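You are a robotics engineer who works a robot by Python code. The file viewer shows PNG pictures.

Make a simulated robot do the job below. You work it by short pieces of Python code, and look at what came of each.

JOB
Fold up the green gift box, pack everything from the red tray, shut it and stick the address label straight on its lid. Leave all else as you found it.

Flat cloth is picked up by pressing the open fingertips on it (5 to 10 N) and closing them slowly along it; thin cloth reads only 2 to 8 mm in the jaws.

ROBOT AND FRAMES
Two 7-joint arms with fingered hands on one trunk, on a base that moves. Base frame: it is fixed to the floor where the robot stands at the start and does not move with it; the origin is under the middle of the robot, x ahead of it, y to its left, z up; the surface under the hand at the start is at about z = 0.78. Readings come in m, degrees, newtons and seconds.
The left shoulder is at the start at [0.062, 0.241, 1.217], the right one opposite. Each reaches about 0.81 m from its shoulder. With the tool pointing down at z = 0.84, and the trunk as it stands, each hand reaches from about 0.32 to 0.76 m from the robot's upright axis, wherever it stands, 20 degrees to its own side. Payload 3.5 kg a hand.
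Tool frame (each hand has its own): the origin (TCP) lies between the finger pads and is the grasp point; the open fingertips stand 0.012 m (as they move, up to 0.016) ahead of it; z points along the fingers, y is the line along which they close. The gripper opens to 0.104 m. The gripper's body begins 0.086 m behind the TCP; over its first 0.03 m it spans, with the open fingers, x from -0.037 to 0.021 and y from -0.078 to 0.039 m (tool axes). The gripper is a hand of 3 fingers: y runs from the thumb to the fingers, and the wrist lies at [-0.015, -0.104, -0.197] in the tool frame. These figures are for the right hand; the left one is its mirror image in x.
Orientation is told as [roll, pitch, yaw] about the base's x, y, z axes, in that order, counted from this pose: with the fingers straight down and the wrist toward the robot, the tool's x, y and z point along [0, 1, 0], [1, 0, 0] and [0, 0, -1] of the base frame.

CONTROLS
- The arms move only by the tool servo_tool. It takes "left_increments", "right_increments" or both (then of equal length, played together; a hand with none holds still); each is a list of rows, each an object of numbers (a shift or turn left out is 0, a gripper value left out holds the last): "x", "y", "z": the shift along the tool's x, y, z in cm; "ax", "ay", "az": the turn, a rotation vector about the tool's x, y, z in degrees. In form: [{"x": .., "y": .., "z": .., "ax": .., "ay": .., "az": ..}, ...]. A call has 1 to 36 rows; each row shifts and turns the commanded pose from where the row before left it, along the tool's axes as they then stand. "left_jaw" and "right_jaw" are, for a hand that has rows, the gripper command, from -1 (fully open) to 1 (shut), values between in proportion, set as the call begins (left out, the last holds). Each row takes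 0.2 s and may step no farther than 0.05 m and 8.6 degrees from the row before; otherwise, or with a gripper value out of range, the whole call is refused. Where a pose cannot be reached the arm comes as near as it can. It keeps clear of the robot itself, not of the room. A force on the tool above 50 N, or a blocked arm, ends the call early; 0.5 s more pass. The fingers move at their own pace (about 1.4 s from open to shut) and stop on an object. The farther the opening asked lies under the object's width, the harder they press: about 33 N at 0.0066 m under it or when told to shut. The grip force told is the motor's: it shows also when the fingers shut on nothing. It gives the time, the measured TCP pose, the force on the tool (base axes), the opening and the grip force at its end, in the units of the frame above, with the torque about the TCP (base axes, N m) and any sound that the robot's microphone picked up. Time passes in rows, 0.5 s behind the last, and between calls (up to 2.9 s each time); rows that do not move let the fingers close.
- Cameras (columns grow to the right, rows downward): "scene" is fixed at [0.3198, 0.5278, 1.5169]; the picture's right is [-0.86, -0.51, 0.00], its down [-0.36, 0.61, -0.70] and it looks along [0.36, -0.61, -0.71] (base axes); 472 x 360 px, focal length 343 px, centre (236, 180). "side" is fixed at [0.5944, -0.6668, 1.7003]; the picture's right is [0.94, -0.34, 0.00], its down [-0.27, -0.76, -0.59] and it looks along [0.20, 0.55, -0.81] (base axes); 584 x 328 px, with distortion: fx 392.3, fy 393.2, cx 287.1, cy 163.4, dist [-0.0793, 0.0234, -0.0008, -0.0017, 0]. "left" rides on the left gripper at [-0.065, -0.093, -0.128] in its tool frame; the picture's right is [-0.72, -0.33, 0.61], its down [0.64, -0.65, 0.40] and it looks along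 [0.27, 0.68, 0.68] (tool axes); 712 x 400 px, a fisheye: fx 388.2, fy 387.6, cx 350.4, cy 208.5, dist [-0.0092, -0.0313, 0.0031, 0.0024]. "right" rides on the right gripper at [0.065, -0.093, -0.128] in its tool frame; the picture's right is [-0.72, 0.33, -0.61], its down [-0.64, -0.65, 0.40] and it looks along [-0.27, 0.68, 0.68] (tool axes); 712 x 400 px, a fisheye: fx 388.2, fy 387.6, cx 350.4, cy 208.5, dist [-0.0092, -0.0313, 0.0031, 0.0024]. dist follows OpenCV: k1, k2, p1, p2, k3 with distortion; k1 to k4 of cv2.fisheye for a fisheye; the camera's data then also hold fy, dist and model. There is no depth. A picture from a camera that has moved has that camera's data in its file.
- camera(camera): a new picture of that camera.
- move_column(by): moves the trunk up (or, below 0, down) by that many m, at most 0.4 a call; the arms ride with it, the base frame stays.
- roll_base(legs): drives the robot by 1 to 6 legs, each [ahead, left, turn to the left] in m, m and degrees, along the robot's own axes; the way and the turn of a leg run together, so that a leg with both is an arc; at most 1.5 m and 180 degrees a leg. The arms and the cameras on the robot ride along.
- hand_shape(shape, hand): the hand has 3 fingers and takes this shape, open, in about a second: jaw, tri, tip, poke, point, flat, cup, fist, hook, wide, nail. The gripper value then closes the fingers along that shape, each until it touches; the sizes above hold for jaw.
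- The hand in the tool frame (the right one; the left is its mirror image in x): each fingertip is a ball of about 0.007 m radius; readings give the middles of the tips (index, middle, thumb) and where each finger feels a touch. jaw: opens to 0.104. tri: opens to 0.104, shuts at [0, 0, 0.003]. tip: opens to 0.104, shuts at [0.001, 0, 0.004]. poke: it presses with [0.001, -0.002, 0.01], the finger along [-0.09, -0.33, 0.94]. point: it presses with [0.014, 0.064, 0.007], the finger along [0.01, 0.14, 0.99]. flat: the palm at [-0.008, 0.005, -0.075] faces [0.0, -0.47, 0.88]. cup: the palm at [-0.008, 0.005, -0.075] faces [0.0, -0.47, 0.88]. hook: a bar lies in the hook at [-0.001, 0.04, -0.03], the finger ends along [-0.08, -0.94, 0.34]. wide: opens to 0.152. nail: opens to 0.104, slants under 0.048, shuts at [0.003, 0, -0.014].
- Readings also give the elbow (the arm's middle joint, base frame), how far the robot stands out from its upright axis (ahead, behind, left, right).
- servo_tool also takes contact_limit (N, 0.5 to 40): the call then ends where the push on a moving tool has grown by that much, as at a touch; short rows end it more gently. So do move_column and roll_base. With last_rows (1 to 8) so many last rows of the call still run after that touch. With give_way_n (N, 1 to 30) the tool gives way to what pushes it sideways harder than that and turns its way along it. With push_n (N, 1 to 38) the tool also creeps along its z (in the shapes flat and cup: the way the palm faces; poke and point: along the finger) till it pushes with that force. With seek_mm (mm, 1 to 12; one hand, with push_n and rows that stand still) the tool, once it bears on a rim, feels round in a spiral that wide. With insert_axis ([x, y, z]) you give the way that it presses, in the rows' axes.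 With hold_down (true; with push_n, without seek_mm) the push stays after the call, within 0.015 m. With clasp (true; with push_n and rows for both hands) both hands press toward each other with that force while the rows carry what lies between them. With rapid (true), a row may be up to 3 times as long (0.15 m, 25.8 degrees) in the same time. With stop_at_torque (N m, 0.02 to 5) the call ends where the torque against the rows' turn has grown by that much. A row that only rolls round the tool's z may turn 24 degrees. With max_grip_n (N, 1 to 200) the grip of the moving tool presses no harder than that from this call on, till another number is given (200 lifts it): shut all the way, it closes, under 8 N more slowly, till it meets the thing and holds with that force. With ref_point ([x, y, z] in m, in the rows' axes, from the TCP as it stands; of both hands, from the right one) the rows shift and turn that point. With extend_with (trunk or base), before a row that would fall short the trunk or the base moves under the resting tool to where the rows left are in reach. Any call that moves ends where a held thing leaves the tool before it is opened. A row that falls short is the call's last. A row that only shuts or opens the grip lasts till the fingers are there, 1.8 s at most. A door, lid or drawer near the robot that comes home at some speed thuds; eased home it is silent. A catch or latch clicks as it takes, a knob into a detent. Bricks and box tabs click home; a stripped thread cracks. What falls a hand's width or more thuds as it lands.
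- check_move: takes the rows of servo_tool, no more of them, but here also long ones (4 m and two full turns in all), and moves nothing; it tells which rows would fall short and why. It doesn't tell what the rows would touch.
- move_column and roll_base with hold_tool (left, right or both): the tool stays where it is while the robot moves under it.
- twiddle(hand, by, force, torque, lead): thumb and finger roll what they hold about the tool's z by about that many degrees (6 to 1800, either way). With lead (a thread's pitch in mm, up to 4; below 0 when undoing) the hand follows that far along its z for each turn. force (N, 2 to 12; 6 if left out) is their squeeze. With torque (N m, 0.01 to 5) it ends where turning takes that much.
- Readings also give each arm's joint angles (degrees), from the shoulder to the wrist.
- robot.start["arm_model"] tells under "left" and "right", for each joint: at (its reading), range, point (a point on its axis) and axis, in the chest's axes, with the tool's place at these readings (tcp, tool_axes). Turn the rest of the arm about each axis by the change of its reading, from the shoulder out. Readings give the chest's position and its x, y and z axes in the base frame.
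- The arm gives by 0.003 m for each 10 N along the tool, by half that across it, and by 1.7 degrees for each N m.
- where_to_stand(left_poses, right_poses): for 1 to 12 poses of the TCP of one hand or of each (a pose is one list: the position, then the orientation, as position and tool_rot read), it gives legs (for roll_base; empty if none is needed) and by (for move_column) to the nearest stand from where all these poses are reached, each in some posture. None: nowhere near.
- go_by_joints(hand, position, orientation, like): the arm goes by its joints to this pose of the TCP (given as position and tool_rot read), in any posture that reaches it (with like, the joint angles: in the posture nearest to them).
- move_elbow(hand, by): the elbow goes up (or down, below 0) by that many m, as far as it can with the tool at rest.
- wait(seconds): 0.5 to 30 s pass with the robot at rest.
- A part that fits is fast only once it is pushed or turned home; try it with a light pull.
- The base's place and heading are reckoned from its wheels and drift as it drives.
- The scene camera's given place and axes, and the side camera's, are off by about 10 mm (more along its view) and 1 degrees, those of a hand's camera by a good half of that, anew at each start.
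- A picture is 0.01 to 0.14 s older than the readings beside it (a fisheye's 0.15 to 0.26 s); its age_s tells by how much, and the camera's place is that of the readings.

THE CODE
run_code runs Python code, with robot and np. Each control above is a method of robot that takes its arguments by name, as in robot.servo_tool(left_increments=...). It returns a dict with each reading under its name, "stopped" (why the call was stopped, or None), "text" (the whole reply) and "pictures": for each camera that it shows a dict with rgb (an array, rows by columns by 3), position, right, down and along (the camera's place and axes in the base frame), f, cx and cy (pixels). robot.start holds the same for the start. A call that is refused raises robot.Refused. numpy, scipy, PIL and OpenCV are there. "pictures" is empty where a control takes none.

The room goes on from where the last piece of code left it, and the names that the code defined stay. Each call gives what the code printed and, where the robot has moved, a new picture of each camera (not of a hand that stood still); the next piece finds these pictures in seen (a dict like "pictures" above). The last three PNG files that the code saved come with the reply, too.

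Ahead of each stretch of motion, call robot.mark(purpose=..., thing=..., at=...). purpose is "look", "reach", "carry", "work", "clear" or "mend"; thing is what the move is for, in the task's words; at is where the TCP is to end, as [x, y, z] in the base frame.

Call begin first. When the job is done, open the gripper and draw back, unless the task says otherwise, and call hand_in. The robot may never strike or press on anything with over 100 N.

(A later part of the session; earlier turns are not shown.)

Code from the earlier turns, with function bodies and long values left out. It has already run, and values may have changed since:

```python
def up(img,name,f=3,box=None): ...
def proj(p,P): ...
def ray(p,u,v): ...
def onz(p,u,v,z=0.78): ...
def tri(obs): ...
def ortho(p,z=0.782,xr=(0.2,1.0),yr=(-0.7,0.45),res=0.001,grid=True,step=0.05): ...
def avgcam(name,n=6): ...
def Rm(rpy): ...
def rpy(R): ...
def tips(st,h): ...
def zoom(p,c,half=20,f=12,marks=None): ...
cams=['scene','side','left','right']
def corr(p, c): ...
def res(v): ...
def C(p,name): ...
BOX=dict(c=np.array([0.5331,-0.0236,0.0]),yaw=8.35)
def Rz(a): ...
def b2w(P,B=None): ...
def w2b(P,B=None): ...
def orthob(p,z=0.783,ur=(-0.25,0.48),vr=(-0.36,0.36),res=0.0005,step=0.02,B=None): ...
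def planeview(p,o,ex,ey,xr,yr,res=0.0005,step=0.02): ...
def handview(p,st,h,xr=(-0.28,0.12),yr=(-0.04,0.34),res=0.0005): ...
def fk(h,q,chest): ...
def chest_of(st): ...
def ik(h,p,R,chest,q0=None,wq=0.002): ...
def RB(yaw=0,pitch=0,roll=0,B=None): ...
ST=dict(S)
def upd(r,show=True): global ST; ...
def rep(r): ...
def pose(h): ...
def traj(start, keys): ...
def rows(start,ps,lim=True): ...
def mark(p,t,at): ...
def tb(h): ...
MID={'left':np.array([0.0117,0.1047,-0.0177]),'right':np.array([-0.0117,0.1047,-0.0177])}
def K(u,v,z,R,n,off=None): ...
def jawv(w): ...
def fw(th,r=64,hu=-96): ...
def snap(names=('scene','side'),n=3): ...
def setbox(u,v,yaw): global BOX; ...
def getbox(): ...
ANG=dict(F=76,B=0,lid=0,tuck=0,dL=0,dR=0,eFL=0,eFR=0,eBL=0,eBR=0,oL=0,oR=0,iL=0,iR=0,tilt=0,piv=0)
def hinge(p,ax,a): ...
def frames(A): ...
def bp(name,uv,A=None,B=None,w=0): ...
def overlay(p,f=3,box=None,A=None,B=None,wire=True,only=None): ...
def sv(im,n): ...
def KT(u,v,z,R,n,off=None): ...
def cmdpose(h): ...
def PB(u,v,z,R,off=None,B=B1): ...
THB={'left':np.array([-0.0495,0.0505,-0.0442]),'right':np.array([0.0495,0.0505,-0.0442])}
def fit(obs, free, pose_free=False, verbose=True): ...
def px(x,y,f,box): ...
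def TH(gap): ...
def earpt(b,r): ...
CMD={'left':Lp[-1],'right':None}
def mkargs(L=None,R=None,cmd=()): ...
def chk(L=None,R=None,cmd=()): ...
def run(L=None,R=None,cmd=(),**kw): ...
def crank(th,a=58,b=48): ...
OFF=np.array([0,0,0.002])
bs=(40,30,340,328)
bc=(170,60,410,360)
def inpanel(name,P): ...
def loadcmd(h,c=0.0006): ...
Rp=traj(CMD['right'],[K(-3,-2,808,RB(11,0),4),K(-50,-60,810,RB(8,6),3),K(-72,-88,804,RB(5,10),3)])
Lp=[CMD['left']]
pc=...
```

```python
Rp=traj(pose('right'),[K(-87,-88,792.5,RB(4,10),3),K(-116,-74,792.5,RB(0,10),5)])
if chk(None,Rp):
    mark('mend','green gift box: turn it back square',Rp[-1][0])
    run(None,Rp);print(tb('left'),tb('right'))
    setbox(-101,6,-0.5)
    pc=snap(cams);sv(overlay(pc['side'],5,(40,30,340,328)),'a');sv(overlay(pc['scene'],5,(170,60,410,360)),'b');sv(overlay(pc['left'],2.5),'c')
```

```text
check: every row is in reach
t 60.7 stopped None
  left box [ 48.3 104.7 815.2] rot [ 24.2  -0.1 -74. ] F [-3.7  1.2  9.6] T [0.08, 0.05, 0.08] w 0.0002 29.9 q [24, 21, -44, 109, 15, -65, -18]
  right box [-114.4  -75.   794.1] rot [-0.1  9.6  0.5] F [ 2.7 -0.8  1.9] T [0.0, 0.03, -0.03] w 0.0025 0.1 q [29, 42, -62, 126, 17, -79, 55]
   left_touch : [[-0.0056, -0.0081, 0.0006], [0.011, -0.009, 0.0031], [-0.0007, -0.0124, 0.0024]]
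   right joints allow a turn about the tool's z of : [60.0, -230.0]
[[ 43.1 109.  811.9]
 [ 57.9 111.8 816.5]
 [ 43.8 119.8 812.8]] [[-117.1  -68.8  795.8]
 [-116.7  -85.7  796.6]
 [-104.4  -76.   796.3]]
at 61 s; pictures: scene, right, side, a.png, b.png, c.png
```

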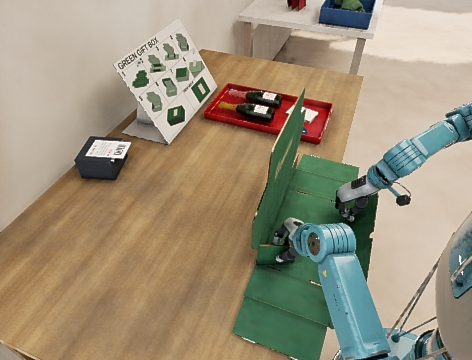

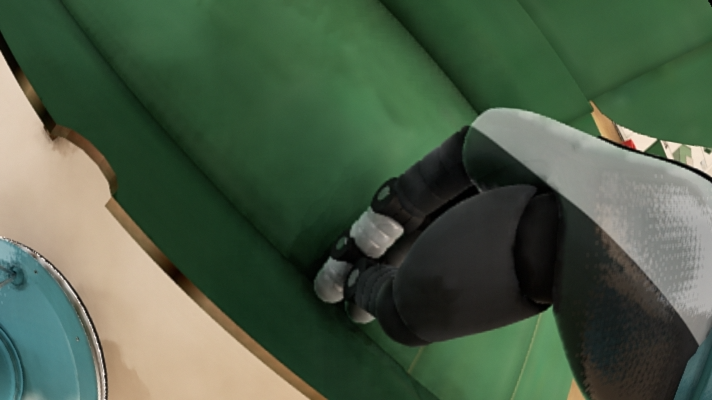

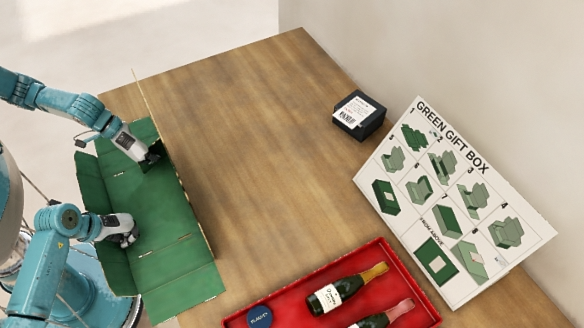

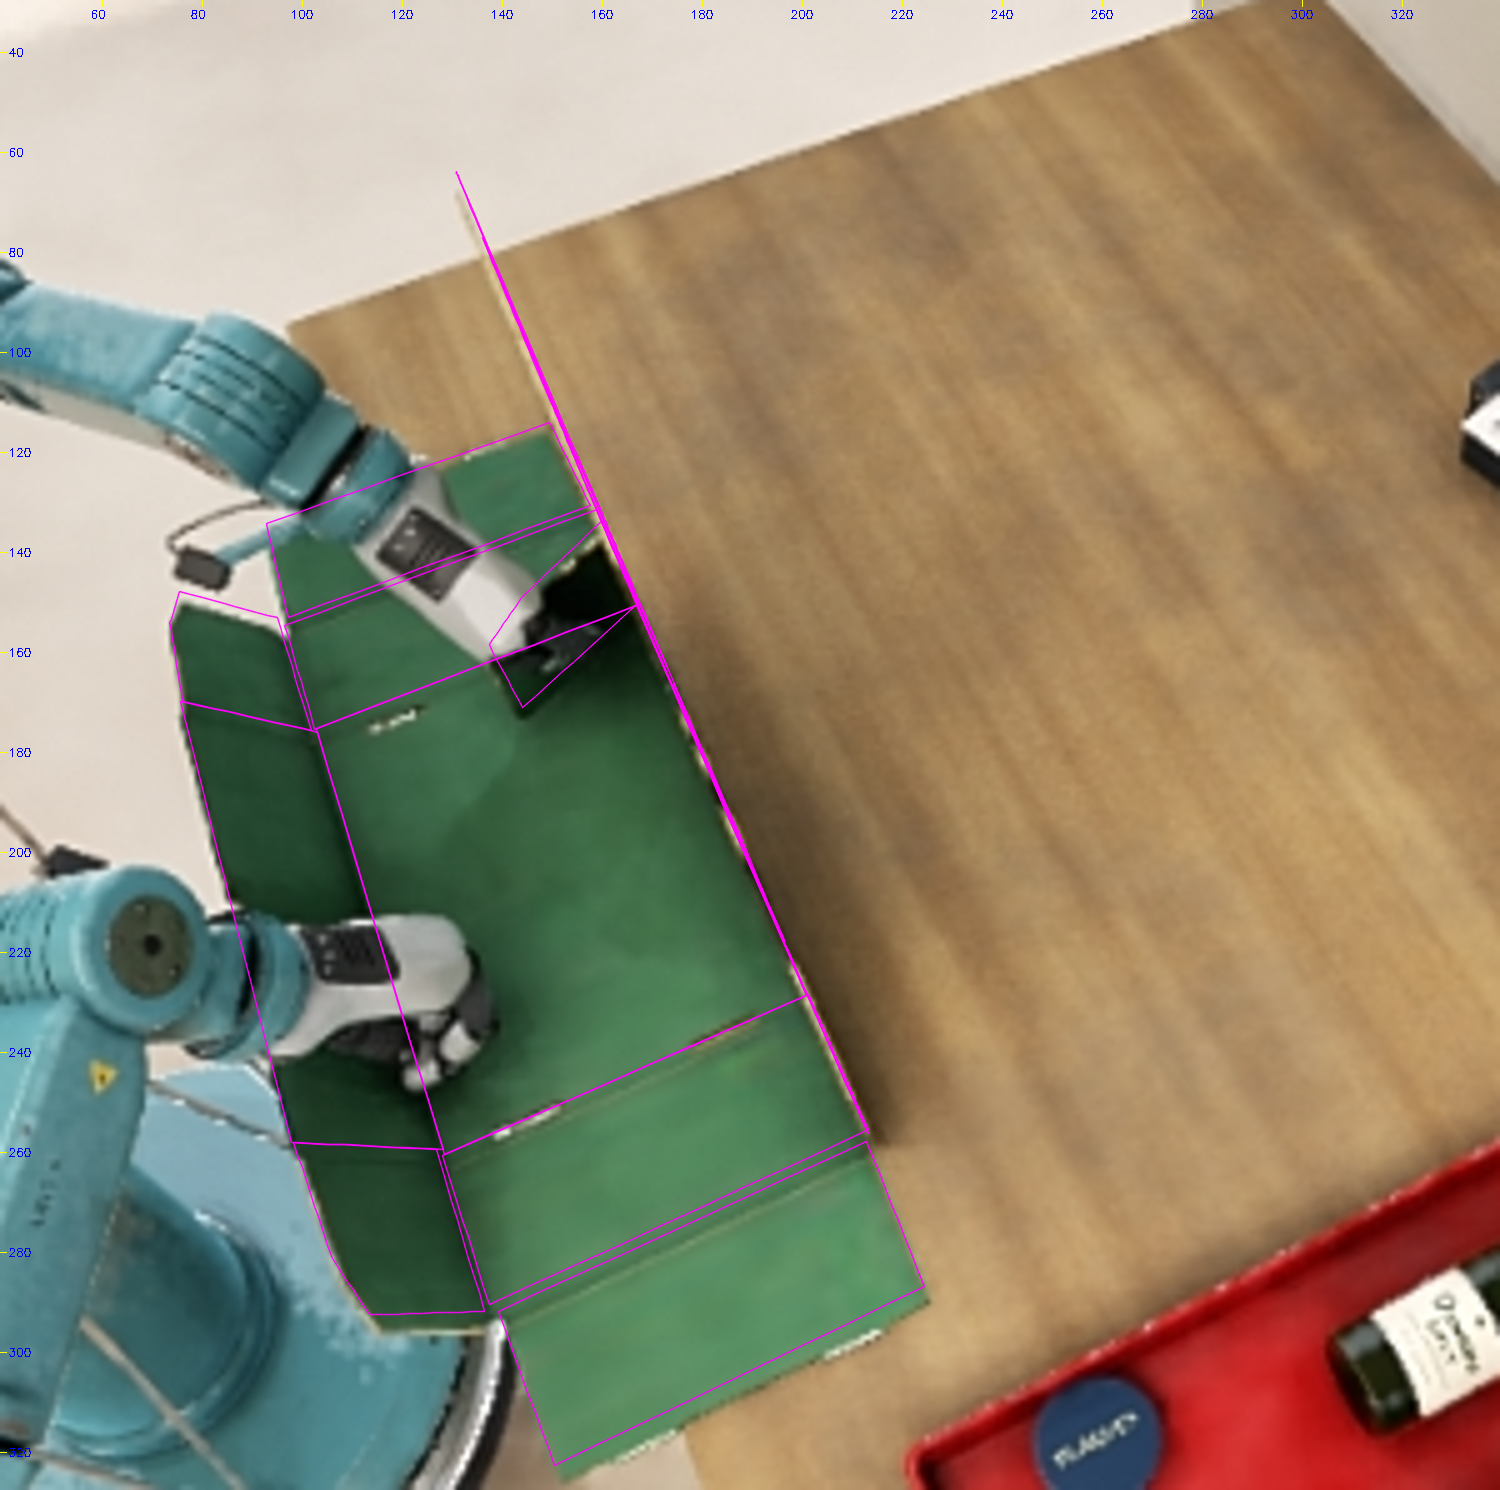

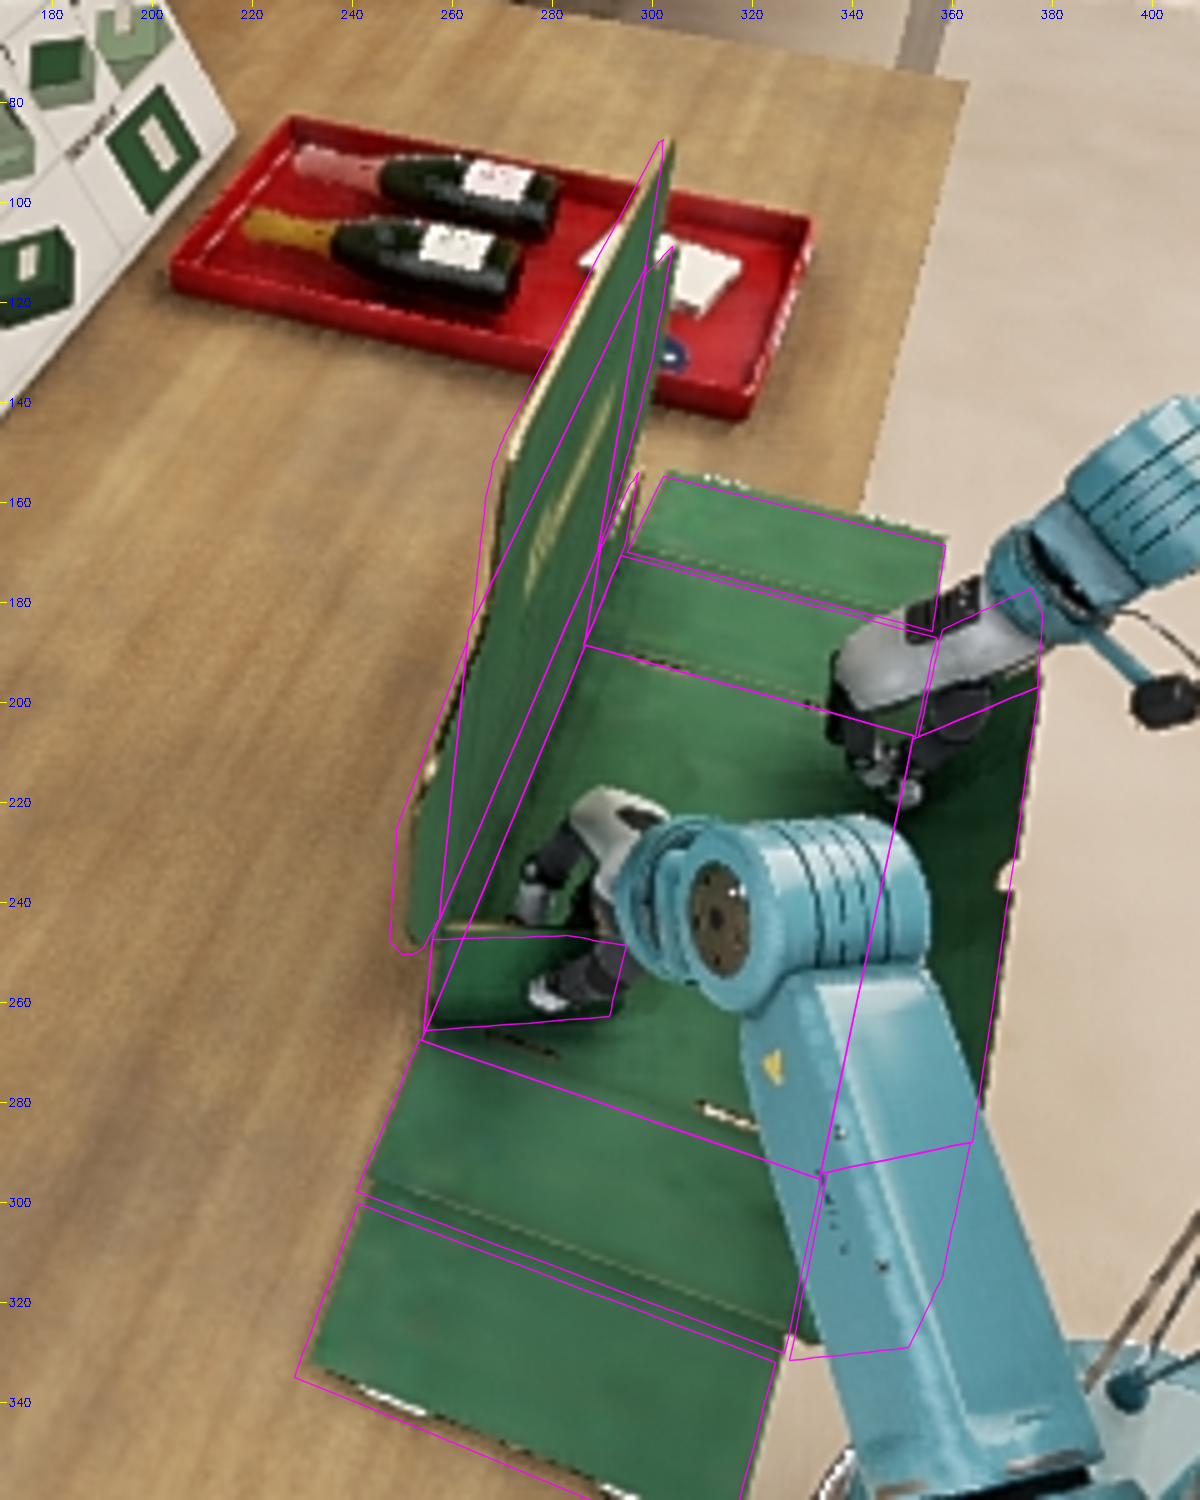

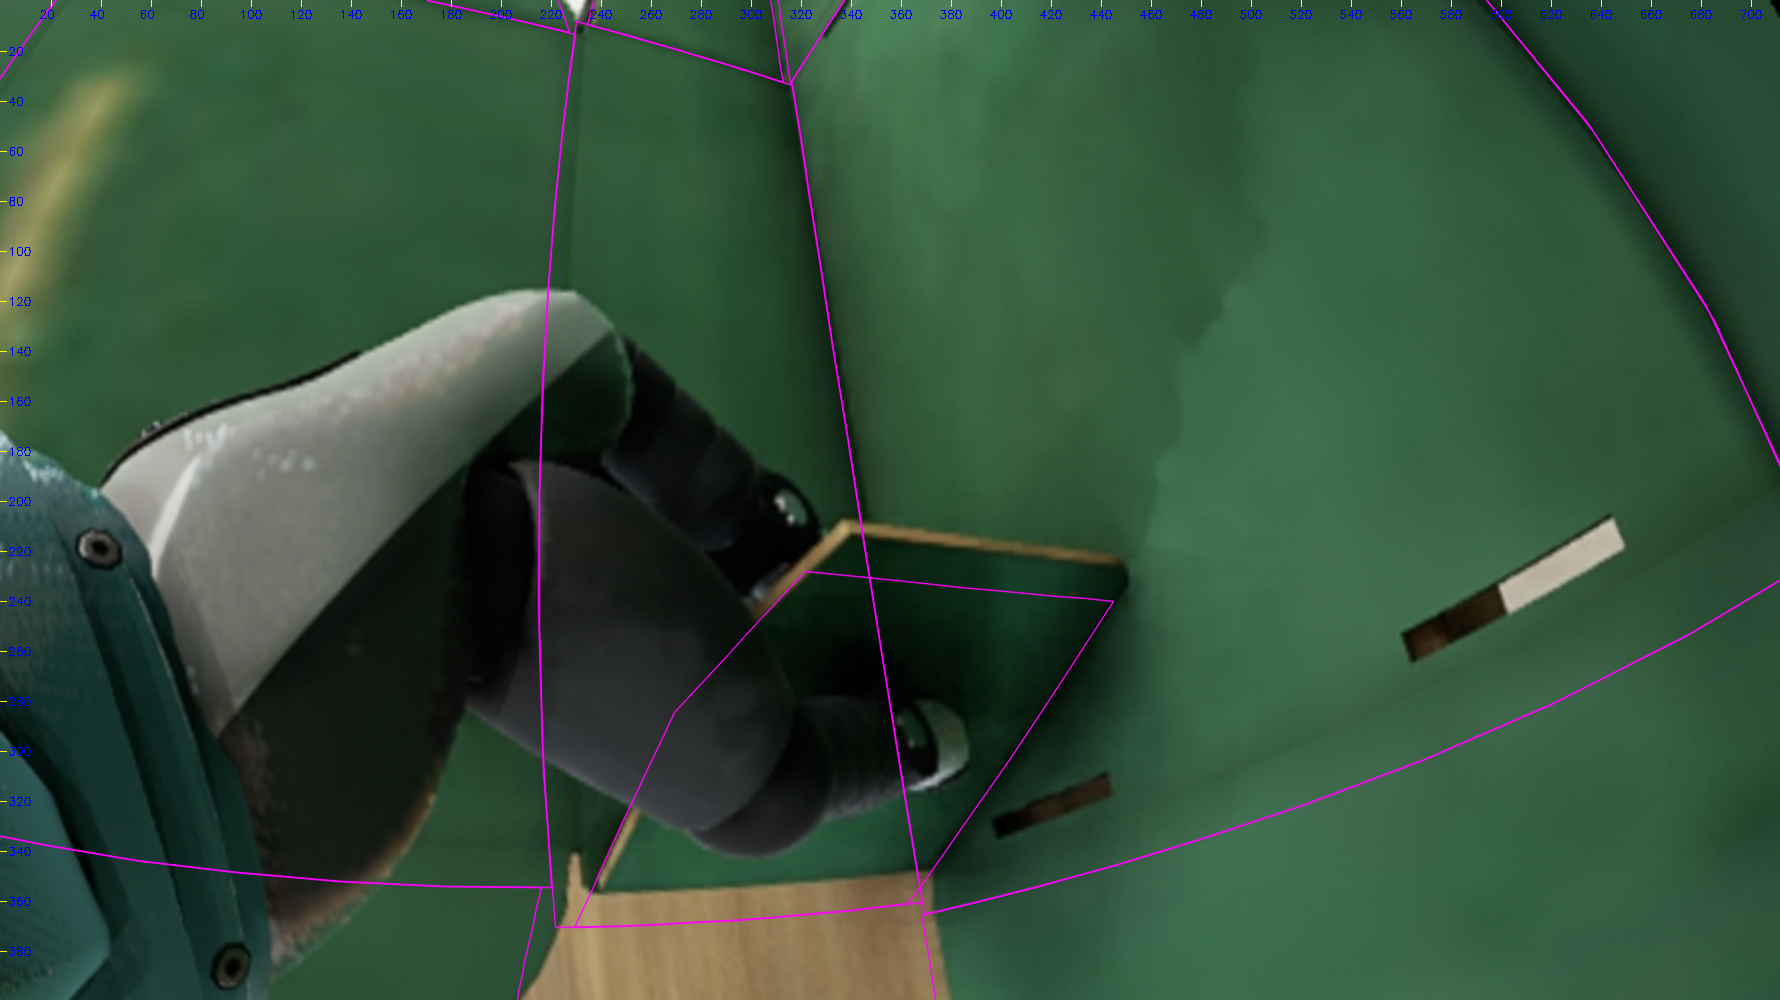

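```python
fit([(pc['side'],'iR',(91,-314),px(929,1302,5,bs)),(pc['side'],'iR',(-91,-314),px(561,1480,5,bs)),(pc['side'],'iL',(91,314),px(549,429,5,bs)),(pc['side'],'eFL',(-162,232),px(181,602,5,bs)),(pc['side'],'eFR',(-162,-232),px(377,1331,5,bs)),(pc['side'],'eBL',(101,232),px(521,717,5,bs)),
(pc['scene'],'iL',(91,314),px(308,1364,5,bc)),(pc['scene'],'iR',(-91,-314),px(947,540,5,bc)),(pc['scene'],'iR',(91,-314),px(665,469,5,bc)),(pc['scene'],'dR',(336,-206),px(674,246,5,bc))],['F','eBL','B'],True)
Rt=RB(12,4)
Rp=traj(pose('right'),[K(-92,-80,830,RB(5,8),3),K(-125,-40,880,RB(10,5),3),K(-168,-24,868,Rt,3,TH(40)),K(-166,-22,828,Rt,3,TH(40))])
Lp=traj(CMD['left'],[(CMD['left'][0]+Rz(BOX['yaw'])@[-0.001,0,-0.007],CMD['left'][1],4)])
if chk(Lp,Rp,cmd=['left']):
    mark('reach','green gift box: front wall',Rp[-1][0])
    run(Lp,Rp,cmd=['left'],right_jaw=jawv(40));print(tb('left'),tb('right'))
    pc=snap(cams);sv(overlay(pc['right'],2.5),'c')
```

```text
{'F': 52.9, 'eBL': 116.1, 'B': 90.9} [-102.4   -1.5   -0.2] res [0.2, -0.6, -0.2, 0.1, -0.2, 0.3, -0.4, -0.3, -0.3, -0.4, 0.0, -0.0, -0.3, -0.1, -0.1, -0.6, 0.1, 0.1, 0.3, -1.4]
check: right hand would fall short: row 8, 9 (row 8: the arm would meet the robot's body; short by 0.009 m and 1.0 degrees; another posture of the arm reaches the last pose; with extend_with the robot looks for a place from which the rows are in reach)
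left fingertips at the last pose, as now bent (base frame): [[0.461, 0.078, 0.798], [0.475, 0.085, 0.803], [0.459, 0.089, 0.799]]
right fingertips at the last pose, as now bent (base frame): [[0.29, -0.071, 0.829], [0.297, -0.087, 0.83], [0.304, -0.074, 0.831]]
at 61 s; pictures: scene, side
```

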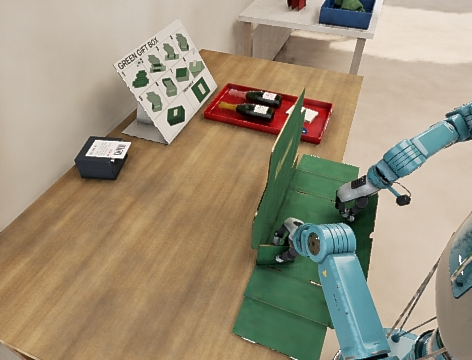

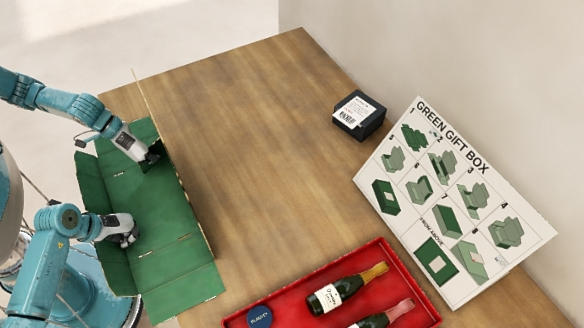

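```python
Rt=RB(14,9)
Rp=traj(pose('right'),[K(-92,-80,830,RB(5,10),3),K(-120,-45,872,RB(11,10),3),K(-168,-26,864,Rt,3,TH(70)),K(-170,-24,828,Rt,3,TH(70))])
if chk(Lp,Rp,cmd=['left']):
    mark('reach','green gift box: front wall',Rp[-1][0])
    run(Lp,Rp,cmd=['left'],right_jaw=jawv(70));print(tb('left'),tb('right'))
    pc=snap(cams);sv(overlay(pc['right'],2.5),'c')
```

```text
check: every row is in reach
t 64.2 stopped None
  left box [ 50.4 107.2 815.5] rot [ 24.4  -0.4 -68.2] F [-4.6  2.3 22.9] T [0.16, 0.14, 0.1] w 0.0002 29.7 q [24, 21, -44, 109, 15, -64, -18]
  right box [-130.2  -14.7  823.5] rot [ 0.2  9.4 13.8] F [-0.3  0.3 -0.5] T [-0.03, -0.01, 0.0] w 0.0184 0.0 q [32, 33, -70, 132, 13, -91, 56]
   left_touch : [[-0.0064, -0.0092, 0.0004], [0.0108, -0.0092, 0.0016], [-0.0003, -0.0118, 0.0021]]
   left joints allow a turn about the tool's z of : [210.0, -50.0]
   right joints allow a turn about the tool's z of : [40.0, -250.0]
[[ 44.8 111.  812.1]
 [ 58.5 115.8 818.7]
 [ 45.9 122.7 813.8]] [[-130.6   -8.1  827.4]
 [-122.1  -23.7  830.4]
 [-119.3  -13.3  828.8]]
at 65 s; pictures: scene, right, side, c.png
```

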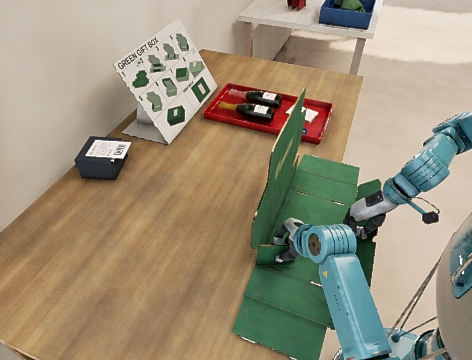

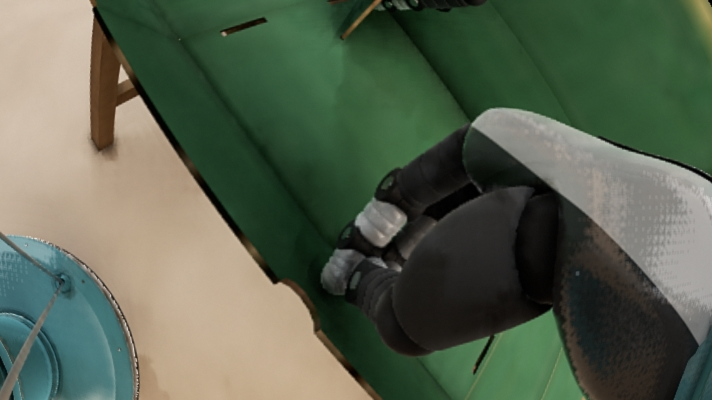

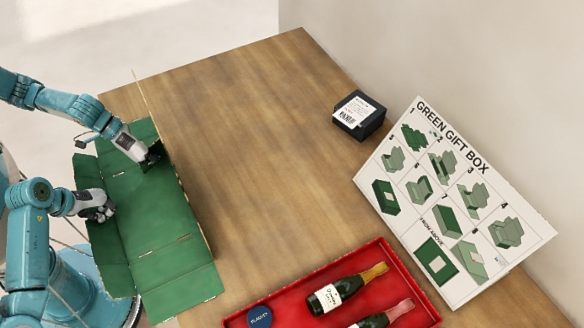

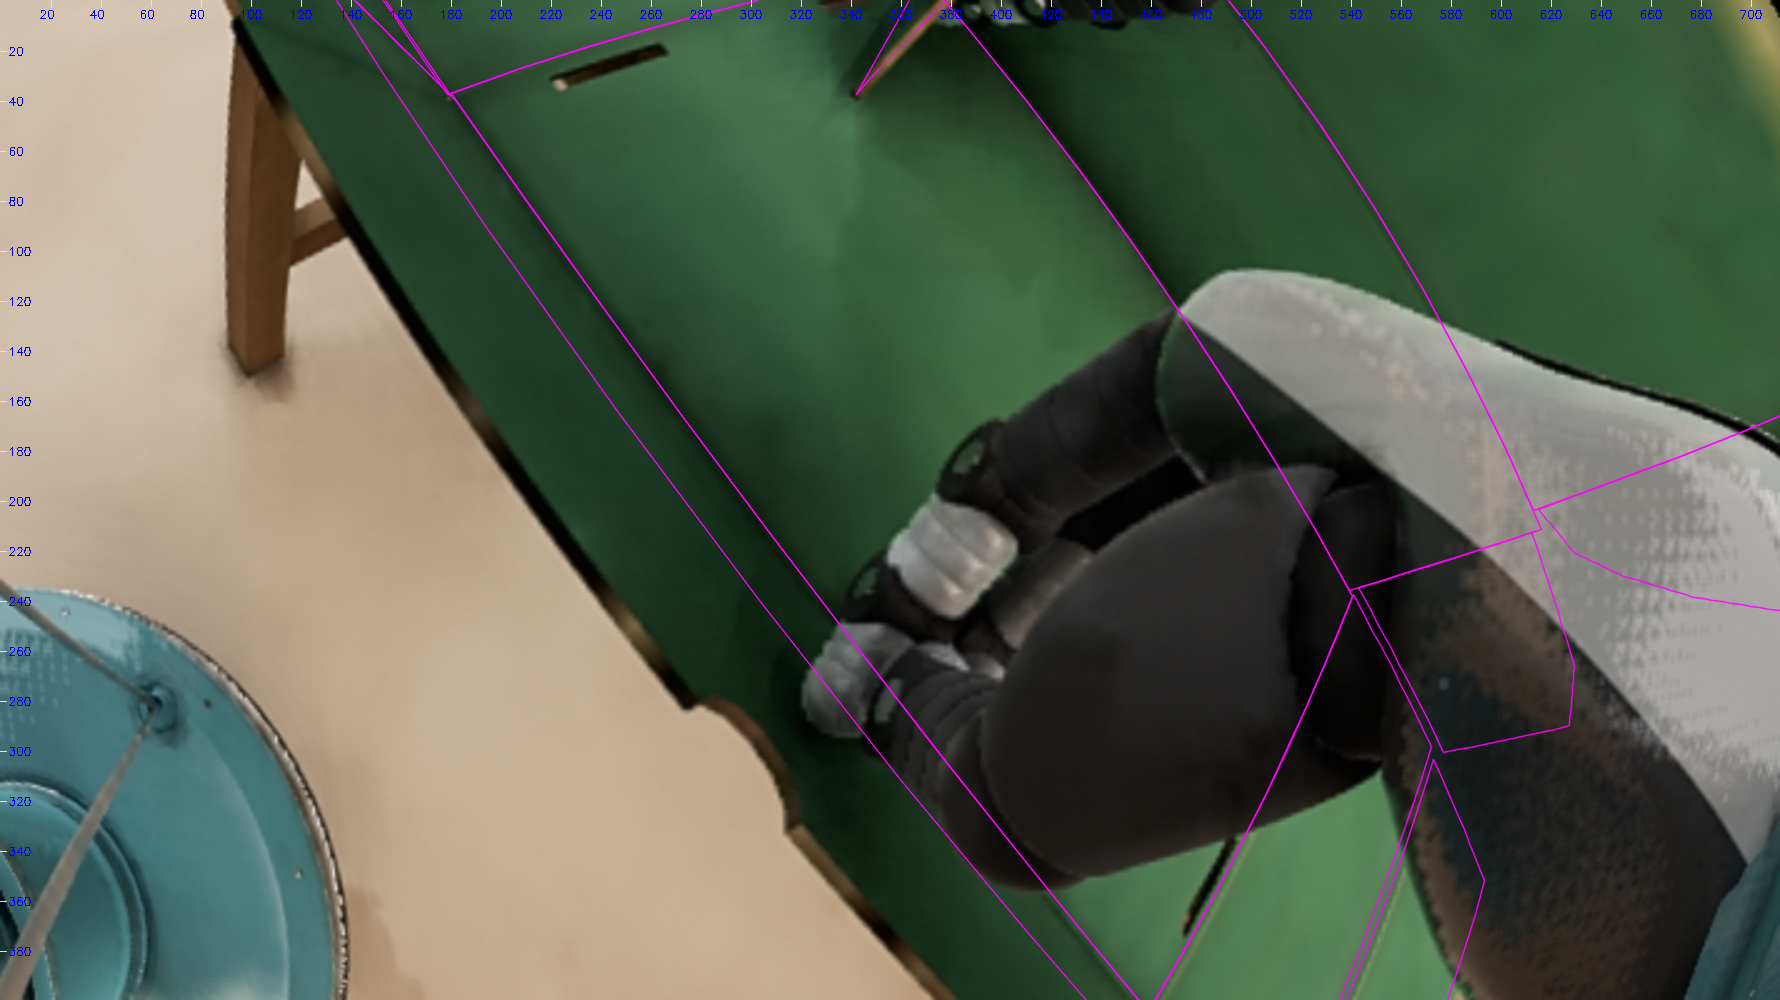

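```python
Rp=traj(pose('right'),[K(-112,-18,872,RB(14,9),4)]);Rp+=[Rp[-1]]*3
if chk(None,Rp):
    mark('mend','free the right thumb from between the fingers',Rp[-1][0])
    run(None,Rp,right_jaw=-1,max_grip_n=200);print(tb('right'),ST['right_fingertips'])
```

```text
check: every row is in reach
t 68.3 stopped None
  left box [ 50.4 107.2 815.5] rot [ 24.5  -0.4 -68.2] F [-3.8  2.4 22.2] T [0.2, 0.16, 0.08] w 0.0002 30.2 q [24, 21, -44, 109, 15, -64, -18]
  right box [-112.3  -16.9  873.3] rot [ 0.4  9.1 13.8] F [-0.7 -0.5  0.5] T [-0.02, 0.01, -0.03] w 0.1022 0.1 q [38, 31, -65, 136, 21, -98, 55]
   left_mean force : [-4.31, 1.84, 22.34]
   left_touch : [[-0.0057, -0.008, 0.0012], [0.0111, -0.0091, 0.0021], [-0.0001, -0.0118, 0.0025]]
   right_mean force : [0.16, 0.17, 0.21]
   right joints allow a turn about the tool's z of : [20.0, -240.0]
[[ -61.9    1.9  860.5]
 [ -54.4  -13.9  859.5]
 [-169.9  -31.1  880.7]] [[0.0063, 0.0548, 0.0042], [-0.0109, 0.0584, 0.0045], [-0.0001, -0.0597, 0.0021]]
at 68 s; pictures: scene, right, side
```

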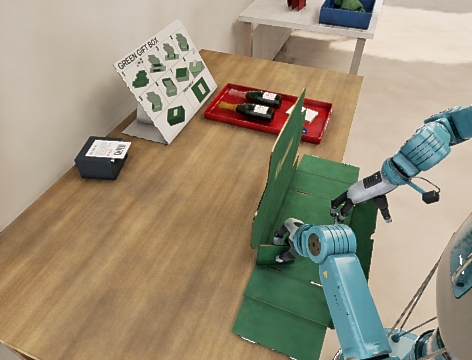

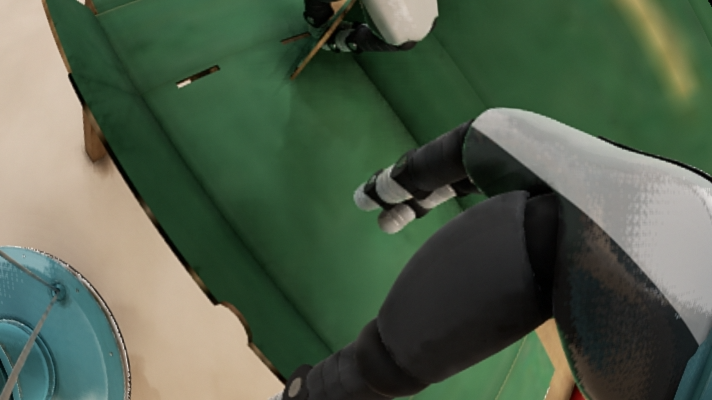

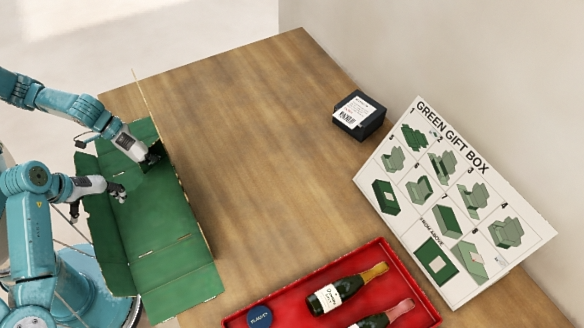

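```python
pc=snap(cams)
ANG['F']=48
sv(overlay(pc['right'],2.5),'c');sv(overlay(pc['side'],6,(40,120,260,328)),'a')
```

```text
at 68 s; pictures: c.png, a.png
```

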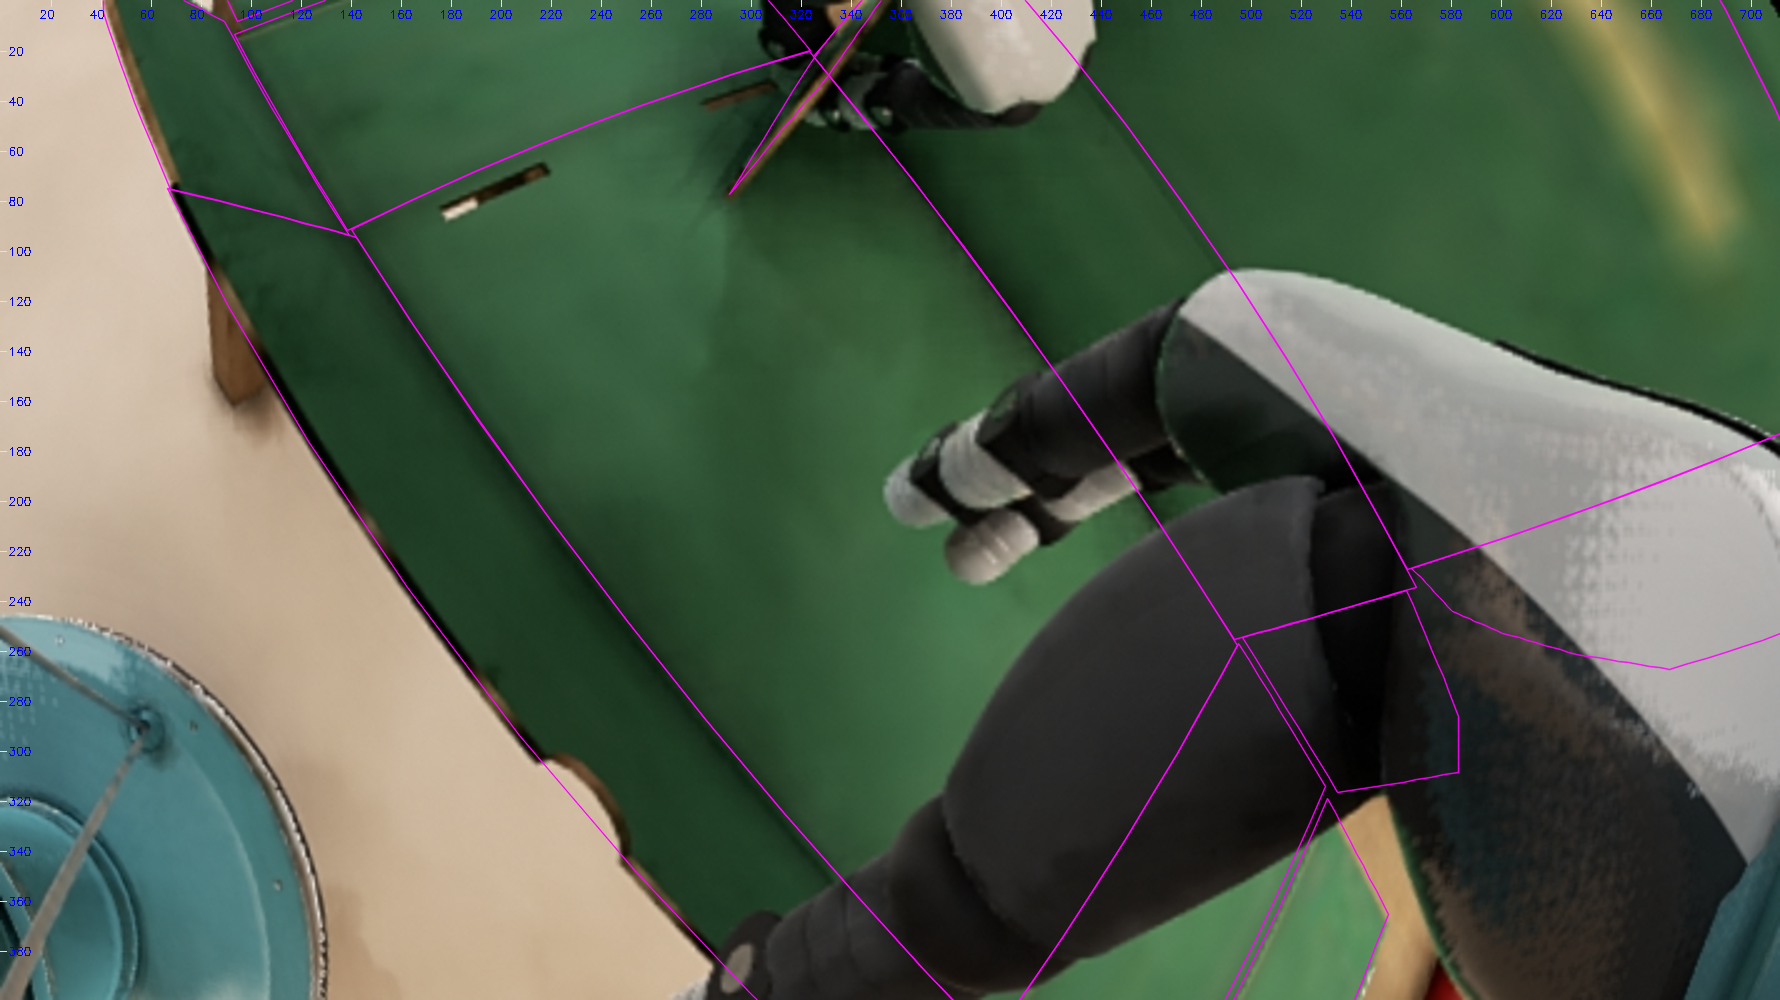

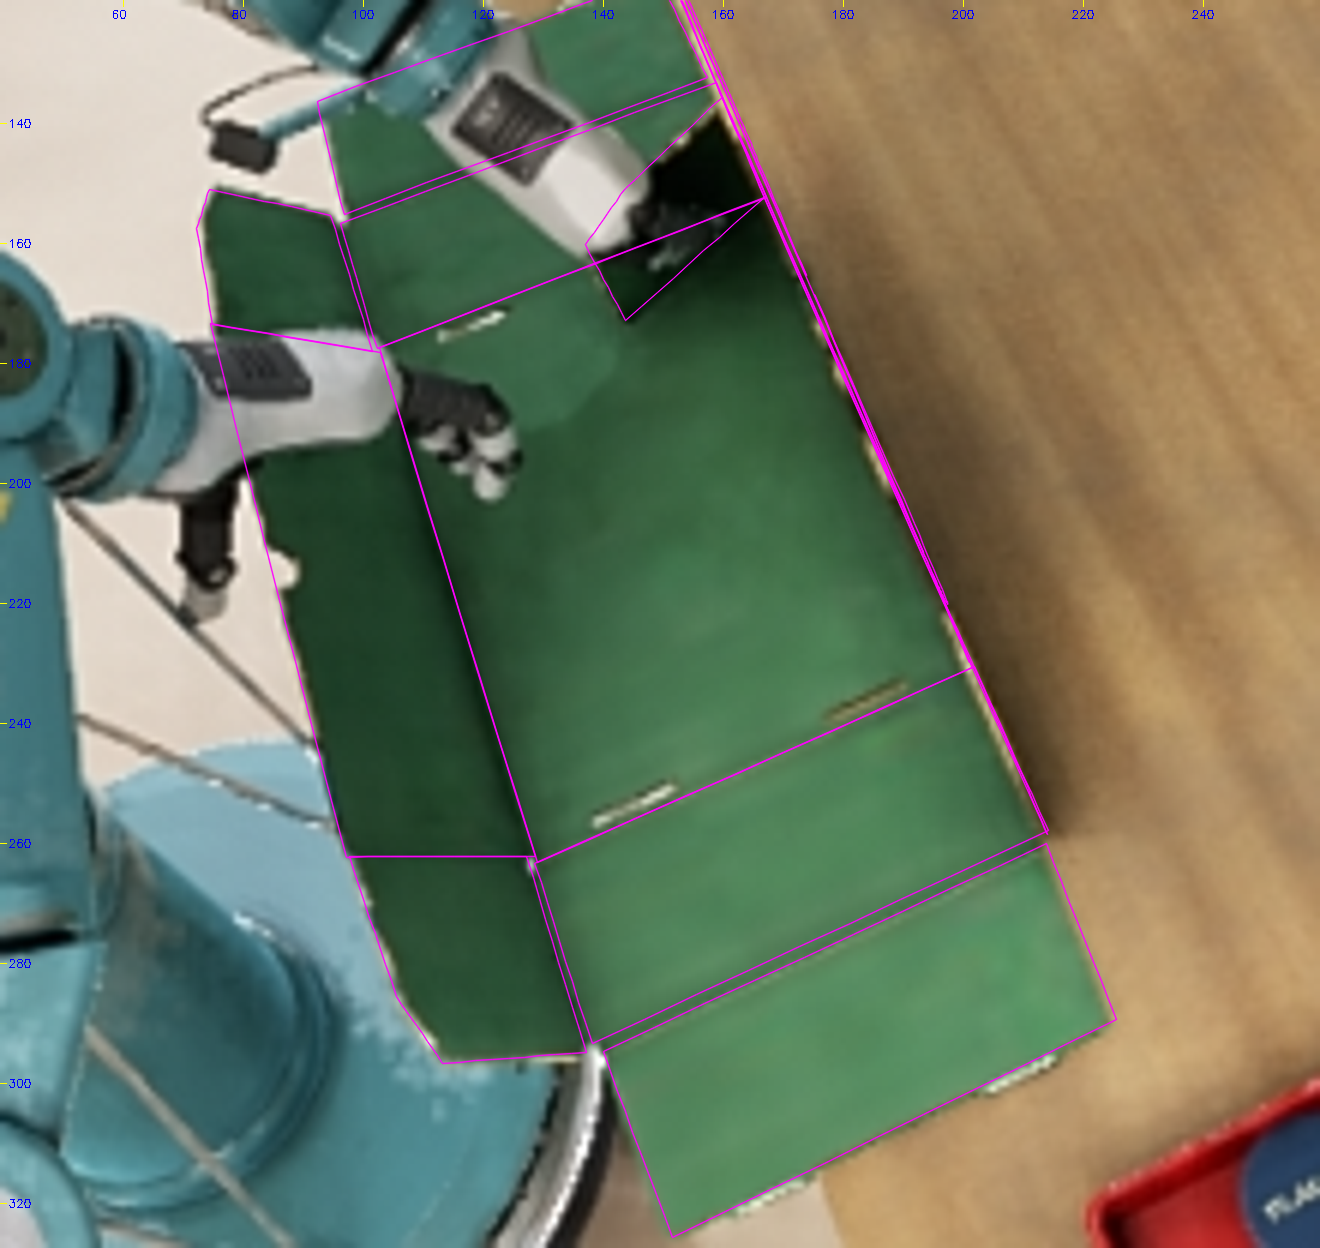

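```python
import inspect
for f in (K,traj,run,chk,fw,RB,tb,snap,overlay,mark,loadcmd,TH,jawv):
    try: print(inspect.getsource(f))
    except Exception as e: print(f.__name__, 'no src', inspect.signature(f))
print(ANG); print(getbox()); print(MID,THB,OFF)
P=snap(('scene','side','left','right'))
print(type(P), P.keys() if hasattr(P,'keys') else None)
```

```text
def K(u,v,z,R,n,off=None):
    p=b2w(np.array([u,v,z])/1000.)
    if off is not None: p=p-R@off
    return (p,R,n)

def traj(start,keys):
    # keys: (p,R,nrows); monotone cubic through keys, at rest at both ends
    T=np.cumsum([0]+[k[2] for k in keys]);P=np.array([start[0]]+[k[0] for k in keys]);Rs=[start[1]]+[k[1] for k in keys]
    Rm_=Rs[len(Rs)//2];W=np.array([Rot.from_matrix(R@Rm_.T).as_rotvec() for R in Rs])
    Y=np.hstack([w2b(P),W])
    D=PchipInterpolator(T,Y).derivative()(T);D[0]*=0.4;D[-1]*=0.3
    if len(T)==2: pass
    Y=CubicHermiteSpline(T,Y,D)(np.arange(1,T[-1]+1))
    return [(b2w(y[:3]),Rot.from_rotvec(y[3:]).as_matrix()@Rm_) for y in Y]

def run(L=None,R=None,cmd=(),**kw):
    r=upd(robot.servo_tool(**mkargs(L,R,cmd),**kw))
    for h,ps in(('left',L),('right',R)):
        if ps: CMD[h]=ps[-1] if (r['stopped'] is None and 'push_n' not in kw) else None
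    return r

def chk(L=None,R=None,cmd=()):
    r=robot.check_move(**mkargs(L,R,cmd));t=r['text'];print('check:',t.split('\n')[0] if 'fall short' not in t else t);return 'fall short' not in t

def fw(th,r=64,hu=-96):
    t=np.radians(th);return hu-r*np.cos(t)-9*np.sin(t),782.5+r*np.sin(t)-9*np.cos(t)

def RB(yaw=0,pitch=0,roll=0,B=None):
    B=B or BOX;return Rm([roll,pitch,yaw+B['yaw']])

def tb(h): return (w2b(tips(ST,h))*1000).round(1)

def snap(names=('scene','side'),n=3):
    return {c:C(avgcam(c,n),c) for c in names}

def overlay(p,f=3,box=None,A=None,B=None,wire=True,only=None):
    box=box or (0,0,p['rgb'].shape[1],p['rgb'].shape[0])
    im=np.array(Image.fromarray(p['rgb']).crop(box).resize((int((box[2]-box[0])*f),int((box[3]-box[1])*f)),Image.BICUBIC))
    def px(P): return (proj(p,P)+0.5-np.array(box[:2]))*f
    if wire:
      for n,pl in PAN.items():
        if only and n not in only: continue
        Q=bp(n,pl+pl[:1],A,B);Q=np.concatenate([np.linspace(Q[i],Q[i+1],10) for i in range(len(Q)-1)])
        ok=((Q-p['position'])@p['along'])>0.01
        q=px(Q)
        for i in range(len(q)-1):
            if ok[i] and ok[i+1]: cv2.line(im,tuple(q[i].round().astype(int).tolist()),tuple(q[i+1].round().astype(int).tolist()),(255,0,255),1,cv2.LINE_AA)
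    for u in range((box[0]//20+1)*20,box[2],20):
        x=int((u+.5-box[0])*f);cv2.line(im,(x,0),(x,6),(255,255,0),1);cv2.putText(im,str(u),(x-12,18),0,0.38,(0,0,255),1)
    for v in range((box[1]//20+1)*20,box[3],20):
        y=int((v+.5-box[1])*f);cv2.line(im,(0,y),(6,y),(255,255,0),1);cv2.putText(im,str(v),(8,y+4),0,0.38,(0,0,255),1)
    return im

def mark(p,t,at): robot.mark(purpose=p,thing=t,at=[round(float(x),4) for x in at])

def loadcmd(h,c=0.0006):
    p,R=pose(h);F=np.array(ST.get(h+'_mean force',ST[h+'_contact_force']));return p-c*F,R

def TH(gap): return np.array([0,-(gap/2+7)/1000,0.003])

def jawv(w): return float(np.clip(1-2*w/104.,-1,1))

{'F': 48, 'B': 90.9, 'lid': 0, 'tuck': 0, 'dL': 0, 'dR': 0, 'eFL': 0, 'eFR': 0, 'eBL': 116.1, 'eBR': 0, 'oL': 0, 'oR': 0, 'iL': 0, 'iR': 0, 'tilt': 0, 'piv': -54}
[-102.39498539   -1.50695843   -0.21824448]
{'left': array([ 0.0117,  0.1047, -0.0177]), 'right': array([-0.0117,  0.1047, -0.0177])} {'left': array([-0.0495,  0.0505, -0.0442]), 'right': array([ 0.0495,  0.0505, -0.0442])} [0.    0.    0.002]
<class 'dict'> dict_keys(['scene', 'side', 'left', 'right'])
at 68 s; pictures: none, as the robot has not moved
```

```python
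sv(overlay(P['side'],3,bs),'a');sv(overlay(P['scene'],3,bc),'b');sv(overlay(P['right'],1.5),'c')
print(tb('right'),tb('left'));print(ST['text'])
```

```text
[[ -61.9    1.9  860.5]
 [ -54.4  -13.9  859.5]
 [-169.9  -31.1  880.7]] [[ 44.8 111.  812.1]
 [ 58.5 115.8 818.7]
 [ 45.9 122.7 813.8]]
t: 68.3
left_position: [0.4667, 0.0733, 0.8155]
left_tool_rot: [24.5, -0.4, -60.1]
left_contact_force: [-4.1, 1.8, 22.2]
left_mean force: [-4.31, 1.84, 22.34]
left_wrist_torque: [0.2, 0.16, 0.08]
left_grip_width: 0.0002
left_gripper_force: 30.2
left_shape: jaw
left_fingertips: [[-0.0048, -0.0056, 0.0015], [0.0111, -0.0049, 0.0015], [0.0008, -0.016, 0.0021]]
left_touch: [[-0.0057, -0.008, 0.0012], [0.0111, -0.0091, 0.0021], [-0.0001, -0.0118, 0.0025]]
left_joint angles: [24.0, 21.0, -43.9, 109.0, 14.6, -64.0, -17.8]
left_elbow: [0.1668, 0.3293, 0.949]
right_position: [0.3232, -0.0726, 0.8733]
right_tool_rot: [0.4, 9.1, 21.9]
right_contact_force: [-0.6, -0.6, 0.5]
right_mean force: [0.16, 0.17, 0.21]
right_wrist_torque: [-0.02, 0.01, -0.03]
right_grip_width: 0.1022
right_gripper_force: 0.1
right_shape: jaw
right_fingertips: [[0.0063, 0.0548, 0.0042], [-0.0109, 0.0584, 0.0045], [-0.0001, -0.0597, 0.0021]]
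right_joint angles: [38.0, 31.1, -65.2, 135.5, 21.3, -98.1, 55.0]
right_elbow: [0.2117, -0.373, 0.99]
right joints allow a turn about the tool's z of: [20.0, -240.0]
trunk travel left (down, up): [-0.314, 0.441]
robot x, y, heading: [0.0017, 0.0023, 0.1]
stands out: [0.496, 0.24, 0.4, 0.443]
chest position: [0.0399, -0.0, 1.22]
chest axes: [[0.9934, 0.0, -0.1147], [0.0, 1.0, 0.0001], [0.1147, -0.0001, 0.9934]]
at 68 s; pictures: a.png, b.png, c.png
```

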